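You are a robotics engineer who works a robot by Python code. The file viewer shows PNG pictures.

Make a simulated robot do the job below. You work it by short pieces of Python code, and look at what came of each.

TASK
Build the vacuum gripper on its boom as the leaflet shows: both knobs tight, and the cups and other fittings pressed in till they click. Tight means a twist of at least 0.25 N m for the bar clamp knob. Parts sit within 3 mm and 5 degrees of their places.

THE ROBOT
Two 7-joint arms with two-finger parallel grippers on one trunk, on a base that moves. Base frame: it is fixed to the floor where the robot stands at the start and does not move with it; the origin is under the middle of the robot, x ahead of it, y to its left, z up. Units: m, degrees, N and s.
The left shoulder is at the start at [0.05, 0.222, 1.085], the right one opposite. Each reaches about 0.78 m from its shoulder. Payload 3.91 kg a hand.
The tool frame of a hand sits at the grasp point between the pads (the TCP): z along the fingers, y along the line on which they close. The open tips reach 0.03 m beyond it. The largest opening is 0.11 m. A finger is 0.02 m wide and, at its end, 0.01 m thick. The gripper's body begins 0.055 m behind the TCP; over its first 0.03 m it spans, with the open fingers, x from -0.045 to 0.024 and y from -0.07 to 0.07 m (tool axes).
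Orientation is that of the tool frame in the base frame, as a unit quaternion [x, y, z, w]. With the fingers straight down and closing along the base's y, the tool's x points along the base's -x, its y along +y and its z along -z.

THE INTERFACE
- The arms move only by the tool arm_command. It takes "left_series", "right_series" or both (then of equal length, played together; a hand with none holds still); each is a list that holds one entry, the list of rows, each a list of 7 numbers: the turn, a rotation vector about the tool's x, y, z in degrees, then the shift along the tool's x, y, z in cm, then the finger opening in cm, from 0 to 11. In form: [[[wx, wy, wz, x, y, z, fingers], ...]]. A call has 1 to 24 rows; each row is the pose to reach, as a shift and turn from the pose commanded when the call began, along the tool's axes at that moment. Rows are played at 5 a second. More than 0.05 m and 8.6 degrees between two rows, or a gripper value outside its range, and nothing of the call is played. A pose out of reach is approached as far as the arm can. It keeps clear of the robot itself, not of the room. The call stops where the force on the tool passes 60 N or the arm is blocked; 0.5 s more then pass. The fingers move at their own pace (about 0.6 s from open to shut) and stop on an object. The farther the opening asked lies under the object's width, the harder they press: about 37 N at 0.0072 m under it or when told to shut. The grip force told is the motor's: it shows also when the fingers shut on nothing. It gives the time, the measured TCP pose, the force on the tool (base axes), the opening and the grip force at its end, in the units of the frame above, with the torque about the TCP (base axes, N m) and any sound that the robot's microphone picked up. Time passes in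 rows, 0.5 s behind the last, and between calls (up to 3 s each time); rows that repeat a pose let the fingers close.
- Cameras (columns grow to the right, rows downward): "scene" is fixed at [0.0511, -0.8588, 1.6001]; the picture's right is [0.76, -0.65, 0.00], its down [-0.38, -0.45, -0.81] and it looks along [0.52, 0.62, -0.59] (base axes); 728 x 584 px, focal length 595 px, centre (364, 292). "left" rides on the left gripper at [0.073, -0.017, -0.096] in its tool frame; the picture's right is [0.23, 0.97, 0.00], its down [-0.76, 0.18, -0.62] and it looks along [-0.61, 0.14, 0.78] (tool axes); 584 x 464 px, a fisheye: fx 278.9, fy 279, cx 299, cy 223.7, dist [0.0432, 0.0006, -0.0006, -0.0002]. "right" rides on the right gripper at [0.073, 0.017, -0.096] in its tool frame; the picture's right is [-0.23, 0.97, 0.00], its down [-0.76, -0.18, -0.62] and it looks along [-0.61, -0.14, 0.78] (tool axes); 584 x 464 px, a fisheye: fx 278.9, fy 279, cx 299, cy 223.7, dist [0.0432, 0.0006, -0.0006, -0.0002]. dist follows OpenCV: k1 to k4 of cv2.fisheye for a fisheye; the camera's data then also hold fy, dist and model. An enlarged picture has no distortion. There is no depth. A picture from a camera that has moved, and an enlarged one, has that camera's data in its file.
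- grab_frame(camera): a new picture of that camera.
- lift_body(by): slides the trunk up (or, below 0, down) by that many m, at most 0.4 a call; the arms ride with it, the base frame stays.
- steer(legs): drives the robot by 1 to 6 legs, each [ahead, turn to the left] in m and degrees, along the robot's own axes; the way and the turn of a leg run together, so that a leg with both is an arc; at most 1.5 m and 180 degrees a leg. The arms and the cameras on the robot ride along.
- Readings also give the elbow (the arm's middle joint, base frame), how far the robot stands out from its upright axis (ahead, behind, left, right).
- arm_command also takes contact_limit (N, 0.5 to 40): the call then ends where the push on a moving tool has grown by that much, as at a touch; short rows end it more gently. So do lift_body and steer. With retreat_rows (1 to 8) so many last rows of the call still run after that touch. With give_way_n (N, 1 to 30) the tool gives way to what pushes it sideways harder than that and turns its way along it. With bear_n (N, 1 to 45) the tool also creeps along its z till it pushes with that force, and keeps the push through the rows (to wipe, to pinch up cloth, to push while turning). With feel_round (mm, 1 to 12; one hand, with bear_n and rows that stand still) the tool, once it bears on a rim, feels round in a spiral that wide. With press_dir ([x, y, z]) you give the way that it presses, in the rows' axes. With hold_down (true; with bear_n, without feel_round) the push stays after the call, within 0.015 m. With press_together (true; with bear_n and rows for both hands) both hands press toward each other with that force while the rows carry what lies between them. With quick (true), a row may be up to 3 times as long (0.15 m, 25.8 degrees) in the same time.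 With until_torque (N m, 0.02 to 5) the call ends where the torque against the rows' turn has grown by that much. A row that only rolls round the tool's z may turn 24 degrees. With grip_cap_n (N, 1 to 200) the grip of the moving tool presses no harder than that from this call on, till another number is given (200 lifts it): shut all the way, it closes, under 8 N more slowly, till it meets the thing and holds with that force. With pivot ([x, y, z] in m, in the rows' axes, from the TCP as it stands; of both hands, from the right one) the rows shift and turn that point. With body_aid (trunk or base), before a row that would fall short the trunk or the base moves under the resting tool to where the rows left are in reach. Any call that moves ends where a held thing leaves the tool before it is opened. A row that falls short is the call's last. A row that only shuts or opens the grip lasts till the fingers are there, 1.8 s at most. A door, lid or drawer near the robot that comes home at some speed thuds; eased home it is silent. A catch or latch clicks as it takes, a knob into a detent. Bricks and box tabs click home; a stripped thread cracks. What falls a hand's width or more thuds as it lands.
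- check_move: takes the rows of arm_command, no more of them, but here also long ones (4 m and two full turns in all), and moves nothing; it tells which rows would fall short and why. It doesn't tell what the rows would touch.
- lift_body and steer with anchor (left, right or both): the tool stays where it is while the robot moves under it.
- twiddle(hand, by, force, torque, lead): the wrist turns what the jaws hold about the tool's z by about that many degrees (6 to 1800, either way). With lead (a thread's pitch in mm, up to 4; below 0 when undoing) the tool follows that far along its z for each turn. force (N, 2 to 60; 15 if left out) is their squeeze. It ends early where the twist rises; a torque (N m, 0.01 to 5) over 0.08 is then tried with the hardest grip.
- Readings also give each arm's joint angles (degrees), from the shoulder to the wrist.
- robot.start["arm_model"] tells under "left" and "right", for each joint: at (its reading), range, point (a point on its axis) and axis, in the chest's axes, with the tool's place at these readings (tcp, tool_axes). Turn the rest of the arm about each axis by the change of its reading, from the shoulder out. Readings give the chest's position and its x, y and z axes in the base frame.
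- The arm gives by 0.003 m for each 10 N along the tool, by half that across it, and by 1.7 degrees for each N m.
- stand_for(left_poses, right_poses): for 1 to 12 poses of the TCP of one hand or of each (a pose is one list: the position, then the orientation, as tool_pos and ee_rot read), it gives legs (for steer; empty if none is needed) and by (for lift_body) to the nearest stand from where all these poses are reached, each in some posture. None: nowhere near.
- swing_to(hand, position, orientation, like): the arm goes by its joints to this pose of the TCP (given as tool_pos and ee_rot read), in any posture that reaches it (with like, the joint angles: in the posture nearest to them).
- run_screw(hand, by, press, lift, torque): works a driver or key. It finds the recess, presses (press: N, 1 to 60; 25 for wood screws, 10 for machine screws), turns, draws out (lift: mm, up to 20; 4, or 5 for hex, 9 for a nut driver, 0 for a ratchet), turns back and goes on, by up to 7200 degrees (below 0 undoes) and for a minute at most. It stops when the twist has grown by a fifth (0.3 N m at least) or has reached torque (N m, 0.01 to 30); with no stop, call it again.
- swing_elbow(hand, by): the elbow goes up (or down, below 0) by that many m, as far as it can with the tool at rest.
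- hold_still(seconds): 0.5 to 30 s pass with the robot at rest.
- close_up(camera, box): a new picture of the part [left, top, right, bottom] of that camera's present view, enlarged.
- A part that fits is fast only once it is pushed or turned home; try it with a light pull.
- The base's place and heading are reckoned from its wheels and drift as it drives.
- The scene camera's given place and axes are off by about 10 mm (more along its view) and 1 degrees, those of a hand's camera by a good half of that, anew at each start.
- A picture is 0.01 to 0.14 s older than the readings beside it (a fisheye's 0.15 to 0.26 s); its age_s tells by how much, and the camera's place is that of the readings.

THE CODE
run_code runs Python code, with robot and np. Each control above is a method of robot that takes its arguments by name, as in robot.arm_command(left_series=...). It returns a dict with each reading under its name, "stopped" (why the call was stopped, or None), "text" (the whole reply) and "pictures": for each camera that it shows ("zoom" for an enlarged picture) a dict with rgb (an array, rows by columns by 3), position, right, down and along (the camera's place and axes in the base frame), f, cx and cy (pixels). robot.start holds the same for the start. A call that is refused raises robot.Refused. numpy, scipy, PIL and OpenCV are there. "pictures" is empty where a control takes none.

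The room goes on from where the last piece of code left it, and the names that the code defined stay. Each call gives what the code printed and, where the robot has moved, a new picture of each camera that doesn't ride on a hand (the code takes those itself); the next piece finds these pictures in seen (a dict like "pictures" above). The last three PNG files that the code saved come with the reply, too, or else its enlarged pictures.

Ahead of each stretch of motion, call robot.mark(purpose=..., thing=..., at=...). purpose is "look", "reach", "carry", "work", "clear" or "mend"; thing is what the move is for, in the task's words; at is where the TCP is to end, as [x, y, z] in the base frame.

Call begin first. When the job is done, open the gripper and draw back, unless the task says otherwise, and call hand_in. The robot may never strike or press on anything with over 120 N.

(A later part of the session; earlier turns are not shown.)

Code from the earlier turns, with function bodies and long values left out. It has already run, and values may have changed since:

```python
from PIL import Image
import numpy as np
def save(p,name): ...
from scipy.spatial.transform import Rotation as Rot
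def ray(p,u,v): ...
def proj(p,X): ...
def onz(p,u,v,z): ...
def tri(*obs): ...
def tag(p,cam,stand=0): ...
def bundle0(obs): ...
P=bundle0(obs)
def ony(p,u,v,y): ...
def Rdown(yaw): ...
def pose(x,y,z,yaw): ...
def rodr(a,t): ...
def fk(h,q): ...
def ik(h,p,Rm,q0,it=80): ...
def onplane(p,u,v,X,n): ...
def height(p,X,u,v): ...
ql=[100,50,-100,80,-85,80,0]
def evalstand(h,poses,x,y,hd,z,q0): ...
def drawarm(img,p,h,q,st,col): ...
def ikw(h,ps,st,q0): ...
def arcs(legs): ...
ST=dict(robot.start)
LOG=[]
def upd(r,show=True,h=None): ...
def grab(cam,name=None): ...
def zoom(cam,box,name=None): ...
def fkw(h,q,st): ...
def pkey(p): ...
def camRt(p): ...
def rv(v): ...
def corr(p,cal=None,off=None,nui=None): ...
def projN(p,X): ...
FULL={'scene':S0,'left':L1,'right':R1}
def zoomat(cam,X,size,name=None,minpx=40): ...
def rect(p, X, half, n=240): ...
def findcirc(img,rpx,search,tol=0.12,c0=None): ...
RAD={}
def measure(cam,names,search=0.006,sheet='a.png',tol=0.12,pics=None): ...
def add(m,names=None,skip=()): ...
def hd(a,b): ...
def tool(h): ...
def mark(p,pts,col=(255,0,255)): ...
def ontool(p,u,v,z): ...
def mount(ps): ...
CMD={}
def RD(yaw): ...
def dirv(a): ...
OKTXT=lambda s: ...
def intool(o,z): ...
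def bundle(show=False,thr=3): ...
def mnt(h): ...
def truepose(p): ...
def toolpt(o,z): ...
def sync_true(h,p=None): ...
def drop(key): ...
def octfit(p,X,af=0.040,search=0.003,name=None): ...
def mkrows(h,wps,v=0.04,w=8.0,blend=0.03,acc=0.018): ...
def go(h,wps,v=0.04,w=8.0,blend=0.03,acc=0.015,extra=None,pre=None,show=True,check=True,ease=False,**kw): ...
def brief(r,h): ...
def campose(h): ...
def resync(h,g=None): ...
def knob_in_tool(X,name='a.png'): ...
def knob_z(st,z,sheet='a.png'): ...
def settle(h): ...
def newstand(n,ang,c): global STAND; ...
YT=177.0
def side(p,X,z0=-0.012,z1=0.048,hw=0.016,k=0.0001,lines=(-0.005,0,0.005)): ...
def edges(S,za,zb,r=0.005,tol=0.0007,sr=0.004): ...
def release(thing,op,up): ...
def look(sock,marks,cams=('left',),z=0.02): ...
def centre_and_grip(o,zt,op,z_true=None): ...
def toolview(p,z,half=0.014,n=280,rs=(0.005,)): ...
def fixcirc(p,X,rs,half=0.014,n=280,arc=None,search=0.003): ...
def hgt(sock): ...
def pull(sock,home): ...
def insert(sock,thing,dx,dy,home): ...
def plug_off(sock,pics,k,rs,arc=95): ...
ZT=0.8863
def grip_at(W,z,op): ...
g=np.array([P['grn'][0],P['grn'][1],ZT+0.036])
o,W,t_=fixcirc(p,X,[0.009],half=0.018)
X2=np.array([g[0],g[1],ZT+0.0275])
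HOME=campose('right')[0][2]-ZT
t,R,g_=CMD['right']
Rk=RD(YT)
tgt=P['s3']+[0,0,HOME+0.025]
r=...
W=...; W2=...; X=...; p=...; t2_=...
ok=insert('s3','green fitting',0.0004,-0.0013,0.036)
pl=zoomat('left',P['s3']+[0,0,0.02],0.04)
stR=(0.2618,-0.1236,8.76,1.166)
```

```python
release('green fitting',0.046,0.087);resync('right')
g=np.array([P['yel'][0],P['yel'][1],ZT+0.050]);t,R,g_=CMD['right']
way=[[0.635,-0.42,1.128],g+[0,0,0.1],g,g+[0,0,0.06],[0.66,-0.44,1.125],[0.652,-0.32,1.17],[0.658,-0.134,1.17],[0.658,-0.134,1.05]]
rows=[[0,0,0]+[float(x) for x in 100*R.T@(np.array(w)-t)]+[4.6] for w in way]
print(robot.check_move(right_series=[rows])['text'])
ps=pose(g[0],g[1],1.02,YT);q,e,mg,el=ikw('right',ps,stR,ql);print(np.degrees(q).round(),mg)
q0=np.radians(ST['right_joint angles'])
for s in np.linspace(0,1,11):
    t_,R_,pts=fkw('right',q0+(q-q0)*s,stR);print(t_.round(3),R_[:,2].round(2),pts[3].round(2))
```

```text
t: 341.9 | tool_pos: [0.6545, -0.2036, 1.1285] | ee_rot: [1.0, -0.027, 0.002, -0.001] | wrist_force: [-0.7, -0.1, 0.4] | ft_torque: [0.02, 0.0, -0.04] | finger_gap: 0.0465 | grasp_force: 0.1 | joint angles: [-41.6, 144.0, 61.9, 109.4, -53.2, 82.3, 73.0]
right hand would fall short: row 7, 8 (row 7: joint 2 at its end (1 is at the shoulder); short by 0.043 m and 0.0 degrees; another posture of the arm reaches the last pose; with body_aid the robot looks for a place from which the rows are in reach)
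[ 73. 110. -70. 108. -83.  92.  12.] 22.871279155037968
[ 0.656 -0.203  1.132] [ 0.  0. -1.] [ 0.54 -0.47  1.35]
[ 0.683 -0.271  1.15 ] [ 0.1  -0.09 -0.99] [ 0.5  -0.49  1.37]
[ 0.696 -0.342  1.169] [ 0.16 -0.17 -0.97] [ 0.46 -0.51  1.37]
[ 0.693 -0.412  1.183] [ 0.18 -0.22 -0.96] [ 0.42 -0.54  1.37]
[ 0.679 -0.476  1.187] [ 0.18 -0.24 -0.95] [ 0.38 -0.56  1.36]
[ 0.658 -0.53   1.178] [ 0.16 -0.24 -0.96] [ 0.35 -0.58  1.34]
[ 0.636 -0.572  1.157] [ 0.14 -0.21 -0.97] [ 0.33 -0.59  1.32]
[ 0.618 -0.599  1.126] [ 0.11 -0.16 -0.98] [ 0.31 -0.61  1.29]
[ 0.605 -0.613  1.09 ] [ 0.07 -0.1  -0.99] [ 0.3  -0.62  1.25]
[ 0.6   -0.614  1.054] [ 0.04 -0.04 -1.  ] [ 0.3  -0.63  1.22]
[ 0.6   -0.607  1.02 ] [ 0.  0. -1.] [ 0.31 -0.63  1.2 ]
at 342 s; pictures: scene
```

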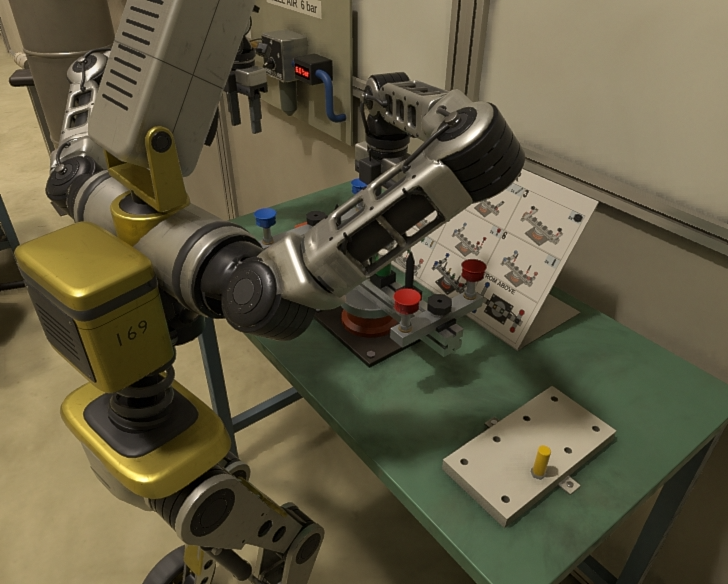

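```python
ps=pose(g[0],g[1],1.04,YT)
Rc=Rot.from_euler('z',stR[2],degrees=True).as_matrix();c=np.array([stR[0],stR[1],stR[3]])
q,e,mg,el=ik('right',Rc.T@(np.array(ps[:3])-c),Rc.T@RD(YT),np.radians([98,106,-88,107,-85,100,12]),it=10);print(np.degrees(q).round(),e,mg)
path=np.array([fkw('right',q0+(q-q0)*s,stR)[0] for s in np.linspace(0,1,21)]);print(path[::2].round(3))
assert e<0.002 and all(p_[2]>1.125 for p_ in path if p_[1]>-0.45) and path[:,0].max()<0.76
robot.mark(purpose='reach',thing='yellow fitting',at=list(g))
r=upd(robot.swing_to(hand='right',position=ps[:3],orientation=ps[3:],like=[float(x) for x in np.degrees(q)]),False);brief(r,'right');resync('right')
r=go('right',[(g,RD(YT),0.04)],v=0.03,acc=0.014)
settle('right');print(ST['right_elbow'])
FULL['right']=grab('right','b.png')
X=np.array([g[0],g[1],P['yel'][2]]);p=zoomat('right',X,0.025);o,W,t_=fixcirc(p,X,[0.009],half=0.018,search=0.004);print((W-X)*1000)
Image.fromarray(t_).save('a.png')
p=zoomat('scene',P['s3']+[0,0,0.03],0.06,'c.png')
```

```text
[ 99. 107. -84. 108. -88. 104.  12.] 3.104967496749928e-16 10.52380887086166
[[ 0.656 -0.203  1.132]
 [ 0.684 -0.282  1.161]
 [ 0.691 -0.364  1.19 ]
 [ 0.679 -0.442  1.21 ]
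 [ 0.654 -0.511  1.214]
 [ 0.626 -0.565  1.2  ]
 [ 0.602 -0.602  1.171]
 [ 0.587 -0.622  1.135]
 [ 0.583 -0.626  1.097]
 [ 0.588 -0.62   1.064]
 [ 0.6   -0.607  1.04 ]]
t: 346.9 | tool_pos: [0.601, -0.6055, 1.0404] | ee_rot: [1.0, -0.026, 0.0, 0.001] | wrist_force: [-0.9, 0.1, -0.2] | ft_torque: [0.03, -0.02, 0.0] | finger_gap: 0.0465 | grasp_force: 0.0 | joint angles: [92.9, 107.0, -79.2, 107.4, -86.7, 103.2, 12.5]
t: 348.4 | tool_pos: [0.6005, -0.607, 0.935] | ee_rot: [1.0, -0.026, -0.002, 0.0] | wrist_force: [-0.1, -1.0, 0.2] | ft_torque: [-0.02, 0.0, 0.0] | finger_gap: 0.0403 | grasp_force: 0.0 | joint angles: [87.2, 107.9, -95.3, 108.1, -91.7, 82.3, 12.0]
t: 348.9 | tool_pos: [0.6004, -0.6069, 0.9354] | ee_rot: [1.0, -0.026, -0.002, 0.0] | wrist_force: [0.2, 0.5, -0.5] | mean force: [-0.03, 0.04, 0.51] | ft_torque: [-0.03, -0.01, 0.0] | finger_gap: 0.0403 | grasp_force: 0.0 | joint angles: [87.2, 108.0, -95.3, 108.2, -91.7, 82.4, 12.0]
[0.3174, -0.6333, 1.1643]
[-0.1768 -0.0215  0.    ]
at 349 s; pictures: scene, b.png, a.png, c.png
```

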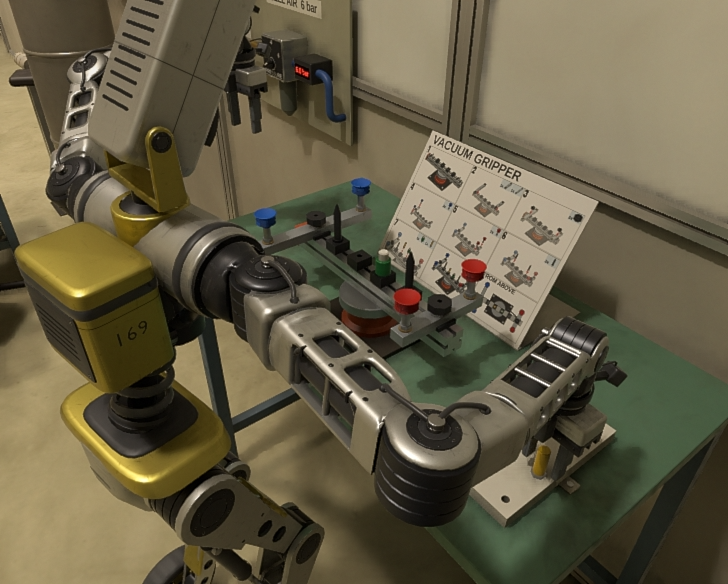

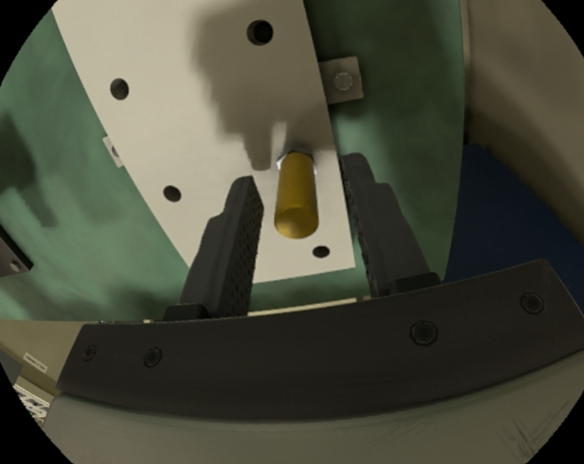

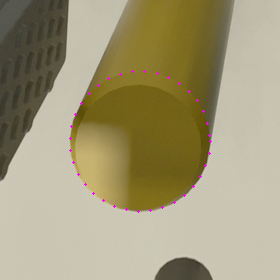

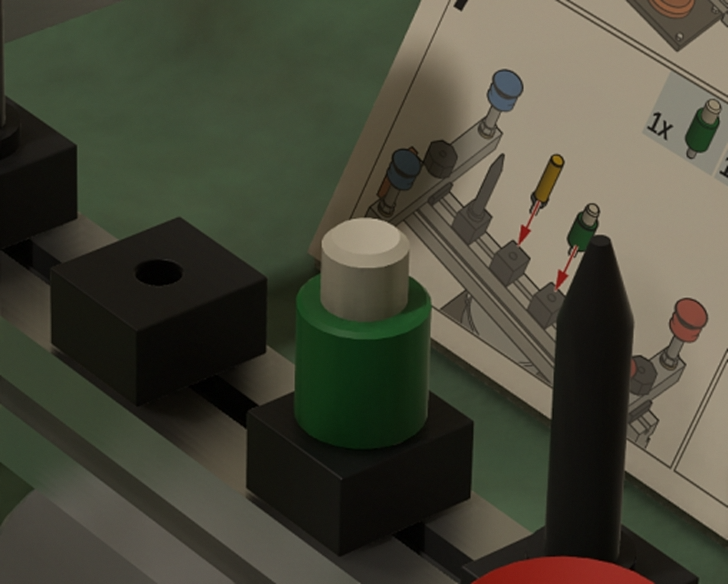

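```python
r=grip_at(W,ZT+0.049,0.033);HOME=campose('right')[0][2]-ZT;print(HOME)
robot.mark(purpose='carry',thing='yellow fitting',at=list(P['s2']+[0,0,HOME]))
t,R,g_=CMD['right'];Rk=RD(YT)
tgt=P['s2']+[0,0,HOME+0.025]
r=go('right',[(t+[0,0,0.065],R,0.0),([0.662,-0.45,1.09],Rk,0.0),([0.653,-0.33,1.17],Rk,0.0),([tgt[0],tgt[1]-0.003,1.168],Rk,0.0),(tgt,Rk,0.0)],blend=[0.035,0.05,0.04,0.04],v=0.036,acc=0.009)
if not r['stopped']:
    m,pics=look('s2',['kA'],('left','scene'))
    o,off,t_=plug_off('s2',pics,[0,0,HOME+0.016],[0.0055],arc=60)
```

```text
shift [0.1387 1.8216 0.1884]
t: 349.6 | tool_pos: [0.6011, -0.6075, 0.9346] | ee_rot: [1.0, -0.026, 0.001, -0.003] | wrist_force: [-0.4, -0.3, 0.0] | ft_torque: [0.0, 0.0, -0.03] | finger_gap: 0.0164 | grasp_force: 37.2 | joint angles: [87.3, 108.1, -95.3, 108.4, -91.4, 82.0, 12.1]
0.050190558286502984
t: 354.7 | tool_pos: [0.658, -0.1352, 1.0839] | ee_rot: [1.0, -0.026, 0.002, -0.002] | wrist_force: [0.7, -0.2, 0.4] | ft_torque: [0.01, 0.05, -0.03] | finger_gap: 0.0164 | grasp_force: 37.2 | joint angles: [111.3, 28.6, -94.1, 105.1, -70.6, 90.9, 87.8]
t: 355.2 | tool_pos: [0.658, -0.1353, 1.0843] | ee_rot: [1.0, -0.026, 0.002, -0.002] | wrist_force: [0.7, 0.7, 0.5] | mean force: [-0.09, 0.32, -0.47] | ft_torque: [0.01, -0.01, -0.02] | finger_gap: 0.0164 | grasp_force: 37.2 | joint angles: [111.3, 28.6, -94.1, 105.1, -70.6, 90.9, 87.8]
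[0.6137, -0.4216, 1.2611]
s2       d mm [-0.83 -0.43] r 5.66 score 0.58
kA       d mm [-0.8  -0.24] r 4.30 score 1.38
TCP over socket [-0.4667 -2.2571 77.4858]
plug over socket [ 0.3745 -1.6318 11.2956]
at 355 s; pictures: scene, a.png, c.png, b.png
```

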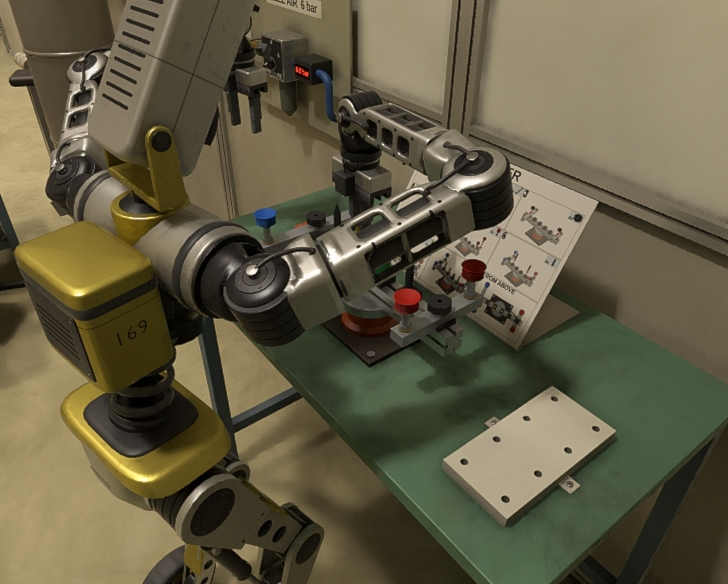

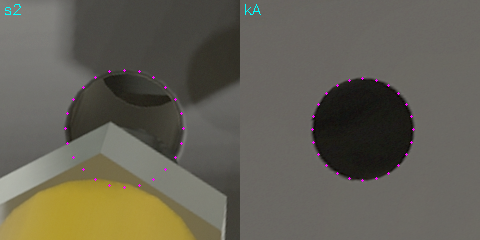

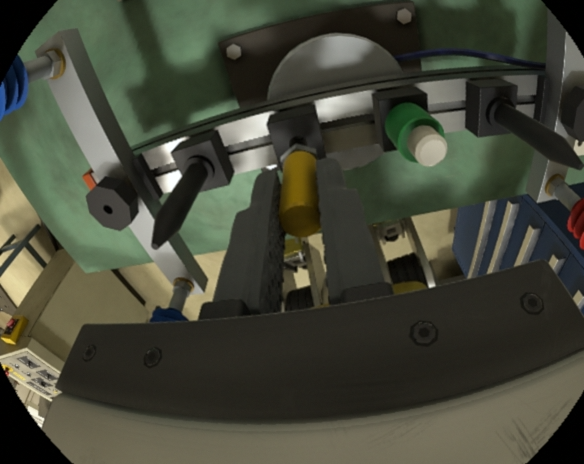

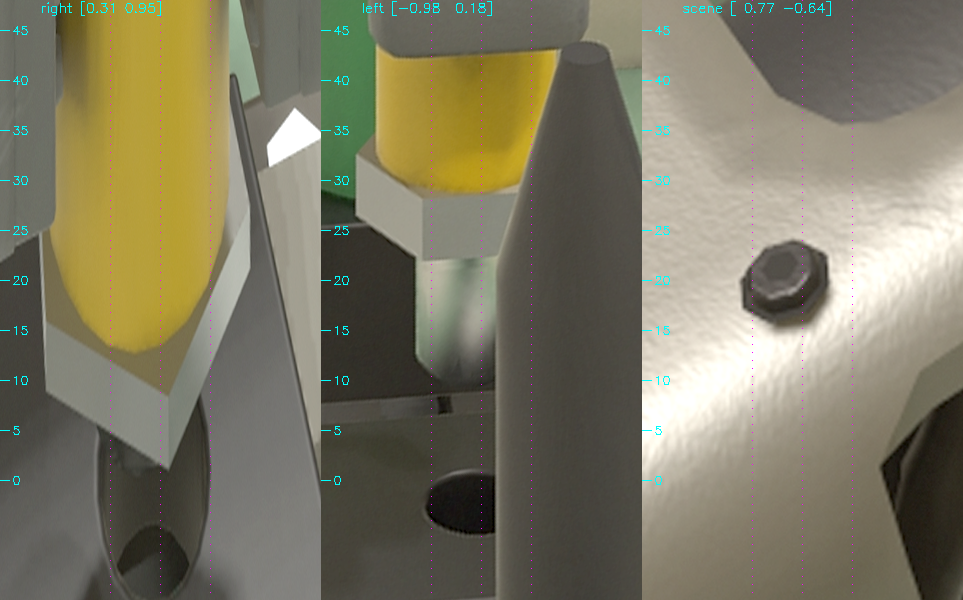

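```python
ok=insert('s2','yellow fitting',-0.0007,0.0018,0.049);print(ok)
pl=zoomat('left',P['s2']+[0,0,0.02],0.04);Image.fromarray(side(pl,P['s2'],hw=0.02)[0]).save('a.png')
```

```text
t: 357.4 | tool_pos: [0.6586, -0.1328, 1.068] | ee_rot: [1.0, -0.026, 0.002, 0.0] | wrist_force: [-0.1, -2.7, -0.4] | ft_torque: [-0.15, 0.06, 0.03] | finger_gap: 0.0164 | grasp_force: 37.1 | joint angles: [109.9, 28.0, -95.1, 105.6, -72.2, 89.6, 88.5] | stopped in row 8 (right hand): the force on the tool changed by as much as was asked; the commanded pose now lies on the row's line, as far along as the tool got
left to go mm 13.9
NOT IN
False
at 357 s; pictures: scene, a.png
```

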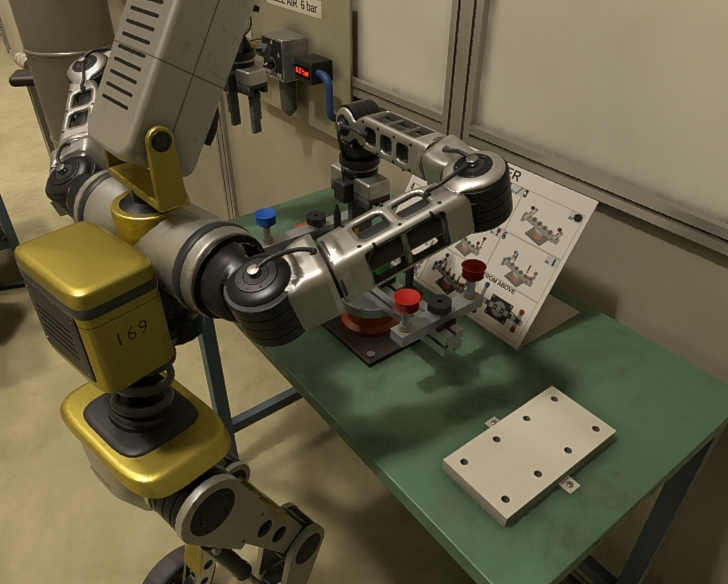

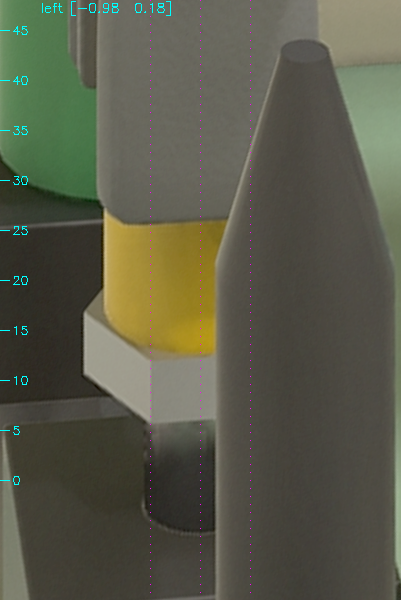

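```python
t,R,g_=CMD['right'];h=hgt('s2');home=0.0497
r=go('right',[(t+[-0.0002,-0.001,0],R,g_),(t+[-0.0002,-0.001,home-h+0.001],R,g_)],v=0.002,acc=0.002,blend=0.0005,contact_limit=8)
h=hgt('s2');print('left to go mm',(h-home)*1000)
if h-home<0.005:
    t,R,g_=CMD['right'];robot.mark(purpose='work',thing='yellow fitting',at=list(P['s2']+[0,0,home]))
    heard='snap' in r['text']
    r=go('right',[(t+[0,0,home-h-0.010],R,g_)],v=0.0015,acc=0.002,contact_limit=16)
    if heard or 'snap' in r['text']: print(pull('s2',home))
pl=zoomat('left',P['s2']+[0,0,0.02],0.04);Image.fromarray(side(pl,P['s2'],hw=0.02)[0]).save('a.png')
```

```text
t: 359.3 | tool_pos: [0.6564, -0.1327, 1.0566] | ee_rot: [1.0, -0.027, 0.003, -0.001] | wrist_force: [1.2, -1.5, -0.7] | ft_torque: [-0.06, -0.01, -0.04] | finger_gap: 0.0164 | grasp_force: 37.0 | joint angles: [108.7, 28.3, -95.9, 106.7, -73.7, 88.2, 89.0]
left to go mm 1.376827574655147
t: 361.5 | tool_pos: [0.6579, -0.1341, 1.0557] | ee_rot: [1.0, -0.027, 0.002, -0.001] | wrist_force: [0.5, -1.3, 0.6] | ft_torque: [-0.04, -0.04, -0.02] | finger_gap: 0.0164 | grasp_force: 36.3 | joint angles: [108.4, 28.4, -95.8, 106.7, -73.8, 88.2, 89.0] | heard: snap | stopped in row 8 (right hand): the force on the tool changed by as much as was asked; the commanded pose now lies on the row's line, as far along as the tool got
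t: 362.9 | tool_pos: [0.6579, -0.1341, 1.0557] | ee_rot: [1.0, -0.027, 0.002, -0.001] | wrist_force: [-0.2, 0.3, -1.1] | ft_torque: [-0.09, 0.02, 0.0] | finger_gap: 0.0164 | grasp_force: 37.0 | joint angles: [108.4, 28.4, -95.8, 106.7, -73.9, 88.2, 89.0] | stopped in row 4 (right hand): the force on the tool changed by as much as was asked; the commanded pose now lies on the row's line, as far along as the tool got
after pull mm -0.9 0.0
True
at 363 s; pictures: scene, a.png
```

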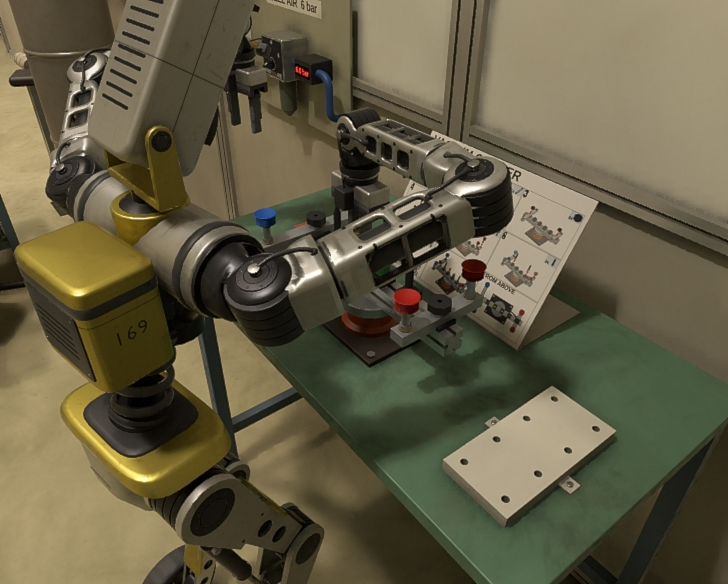

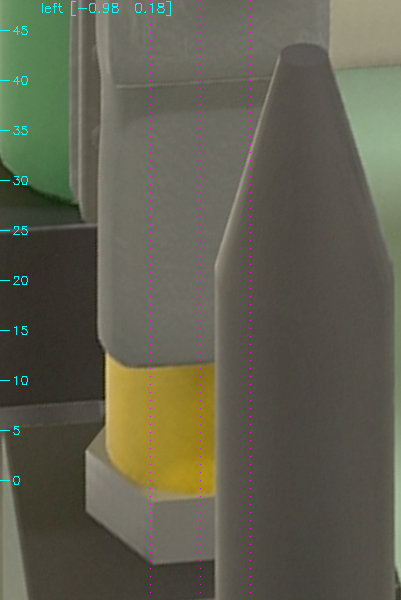

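```python
t,R,g_=CMD['right']
robot.mark(purpose='clear',thing='yellow fitting',at=[0.60,-0.60,1.06])
r=go('right',[(t+[0,0,0.085],R,0.038),([0.645,-0.44,1.135],R,0.07),([0.60,-0.60,1.06],R,0.09)],pre=0.038,blend=[0.025,0.05],v=0.04,acc=0.012)
settle('right')
FULL['scene']=grab('scene');p=zoom('scene',[245,160,505,368],'a.png')
FULL['left']=grab('left');save(FULL['left'],'b.png')
for k,s,hh,rr in (('cLN','LN',.0592,.021),('cLF','LF',.0592,.021),('cSN','SN',.0592,.021),('cSF','SF',.0592,.021),('tY','s2',P['yel'][2]-ZT,.009),('tG','s3',P['grn'][2]-ZT,.009)):
    P[k]=P[s]+[0,0,hh];RAD[k]=rr
ms=measure('scene',['cLN','cLF','cSN','cSF','tY','tG','kA','kB'],search=0.004,sheet='c.png',tol=0.05)
print('bars',hd('LN','LF'),hd('SN','SF'),'boom',hd('studB','studA')-90)
print([l for t_ in LOG for l in t_.split('\n') if 'heard' in l])
```

```text
t: 367.8 | tool_pos: [0.6, -0.599, 1.0604] | ee_rot: [1.0, -0.027, 0.002, -0.003] | wrist_force: [-0.5, 0.2, 0.6] | ft_torque: [0.02, 0.01, 0.01] | finger_gap: 0.0897 | grasp_force: 0.0 | joint angles: [102.8, 105.7, -82.9, 108.0, -86.9, 109.3, 14.6]
t: 368.3 | tool_pos: [0.6, -0.5987, 1.0605] | ee_rot: [1.0, -0.027, 0.002, -0.003] | wrist_force: [-0.1, 0.7, -0.7] | mean force: [0.11, 0.49, -0.03] | ft_torque: [-0.01, 0.01, 0.01] | finger_gap: 0.0897 | grasp_force: 0.1 | joint angles: [102.8, 105.7, -82.9, 108.1, -86.9, 109.3, 14.6]
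cLN      d mm [0.25 0.23] r 21.10 score 0.99
cLF      d mm [0.09 0.17] r 21.17 score 0.93
cSN      d mm [0.01 0.03] r 21.06 score 1.24
cSF      d mm [-0.08  0.14] r 21.00 score 1.31
tY       d mm [0.28 0.21] r 9.10 score 0.87
tG       d mm [0.52 0.51] r 9.06 score 0.80
kA       d mm [0.19 0.01] r 4.23 score 0.85
kB       d mm [-0.07 -0.18] r 4.26 score 0.95
bars -3.235331078030125 -3.0703752121545946 boom -2.7487137197647797
['heard: snap', 'heard: snap', 'heard: snap', 'heard: pop', 'heard: snap', 'heard: snap', 'heard: snap', 'heard: snap', 'heard: snap', 'heard: snap']
at 368 s; pictures: scene, a.png, b.png, c.png
```

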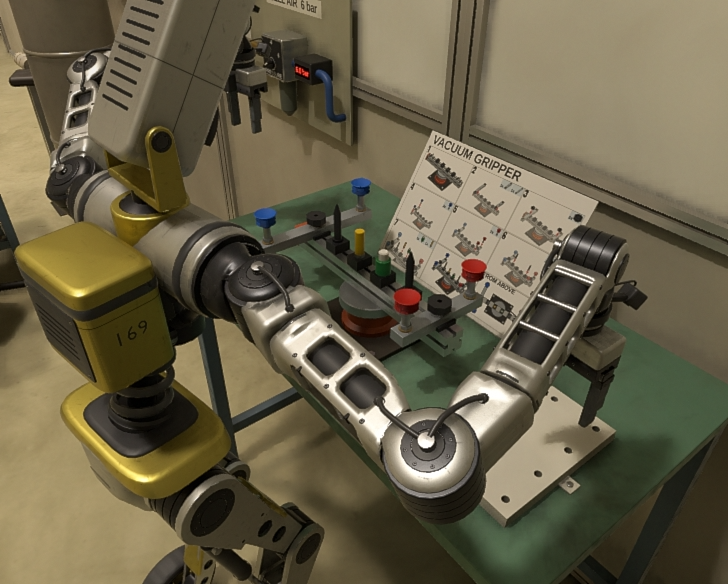

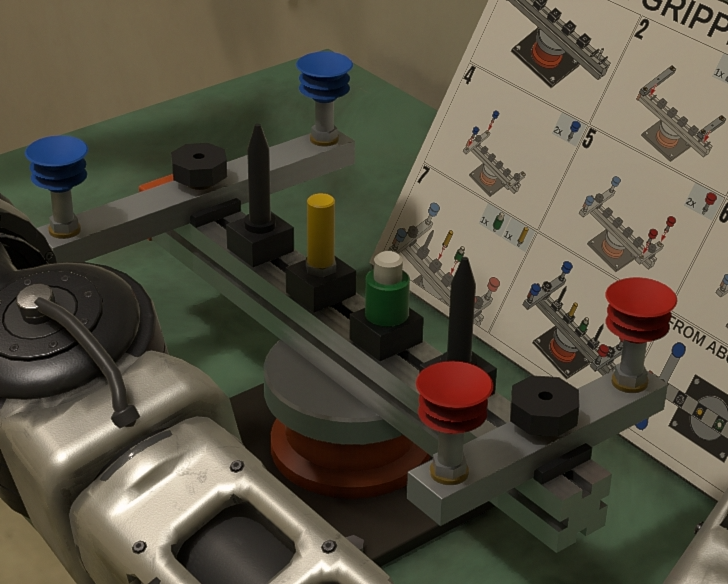

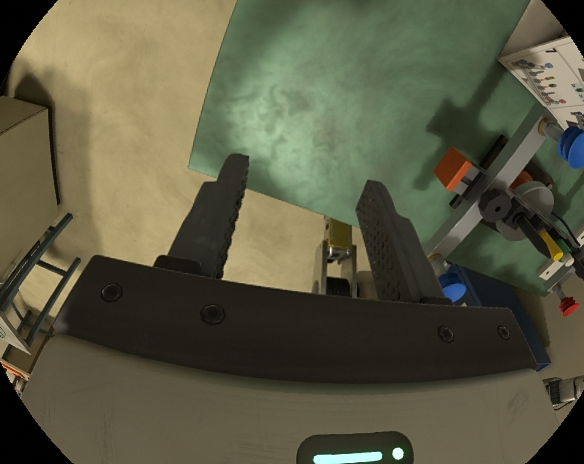

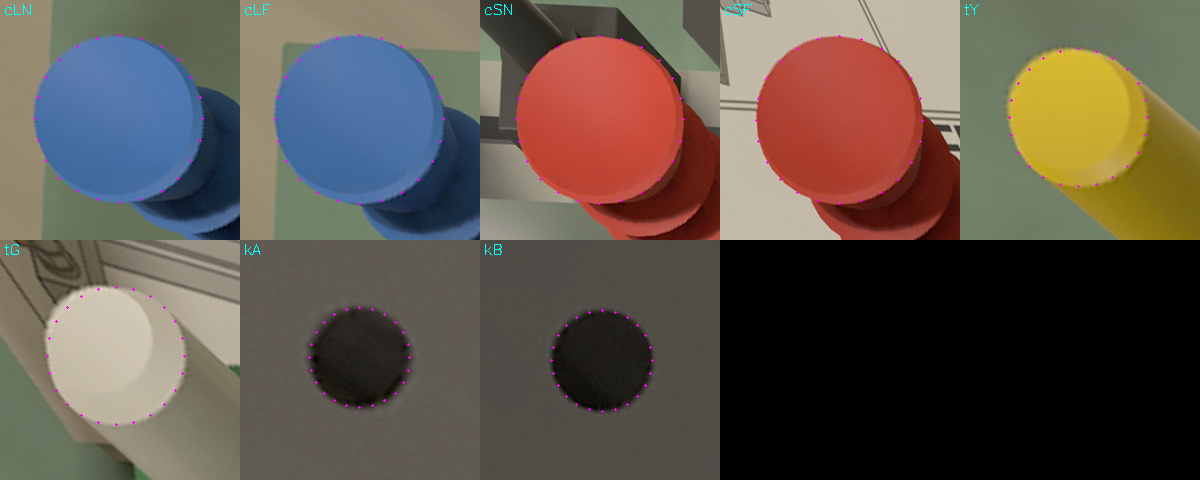

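Request:
hand_in()

```text
Handed in.
```

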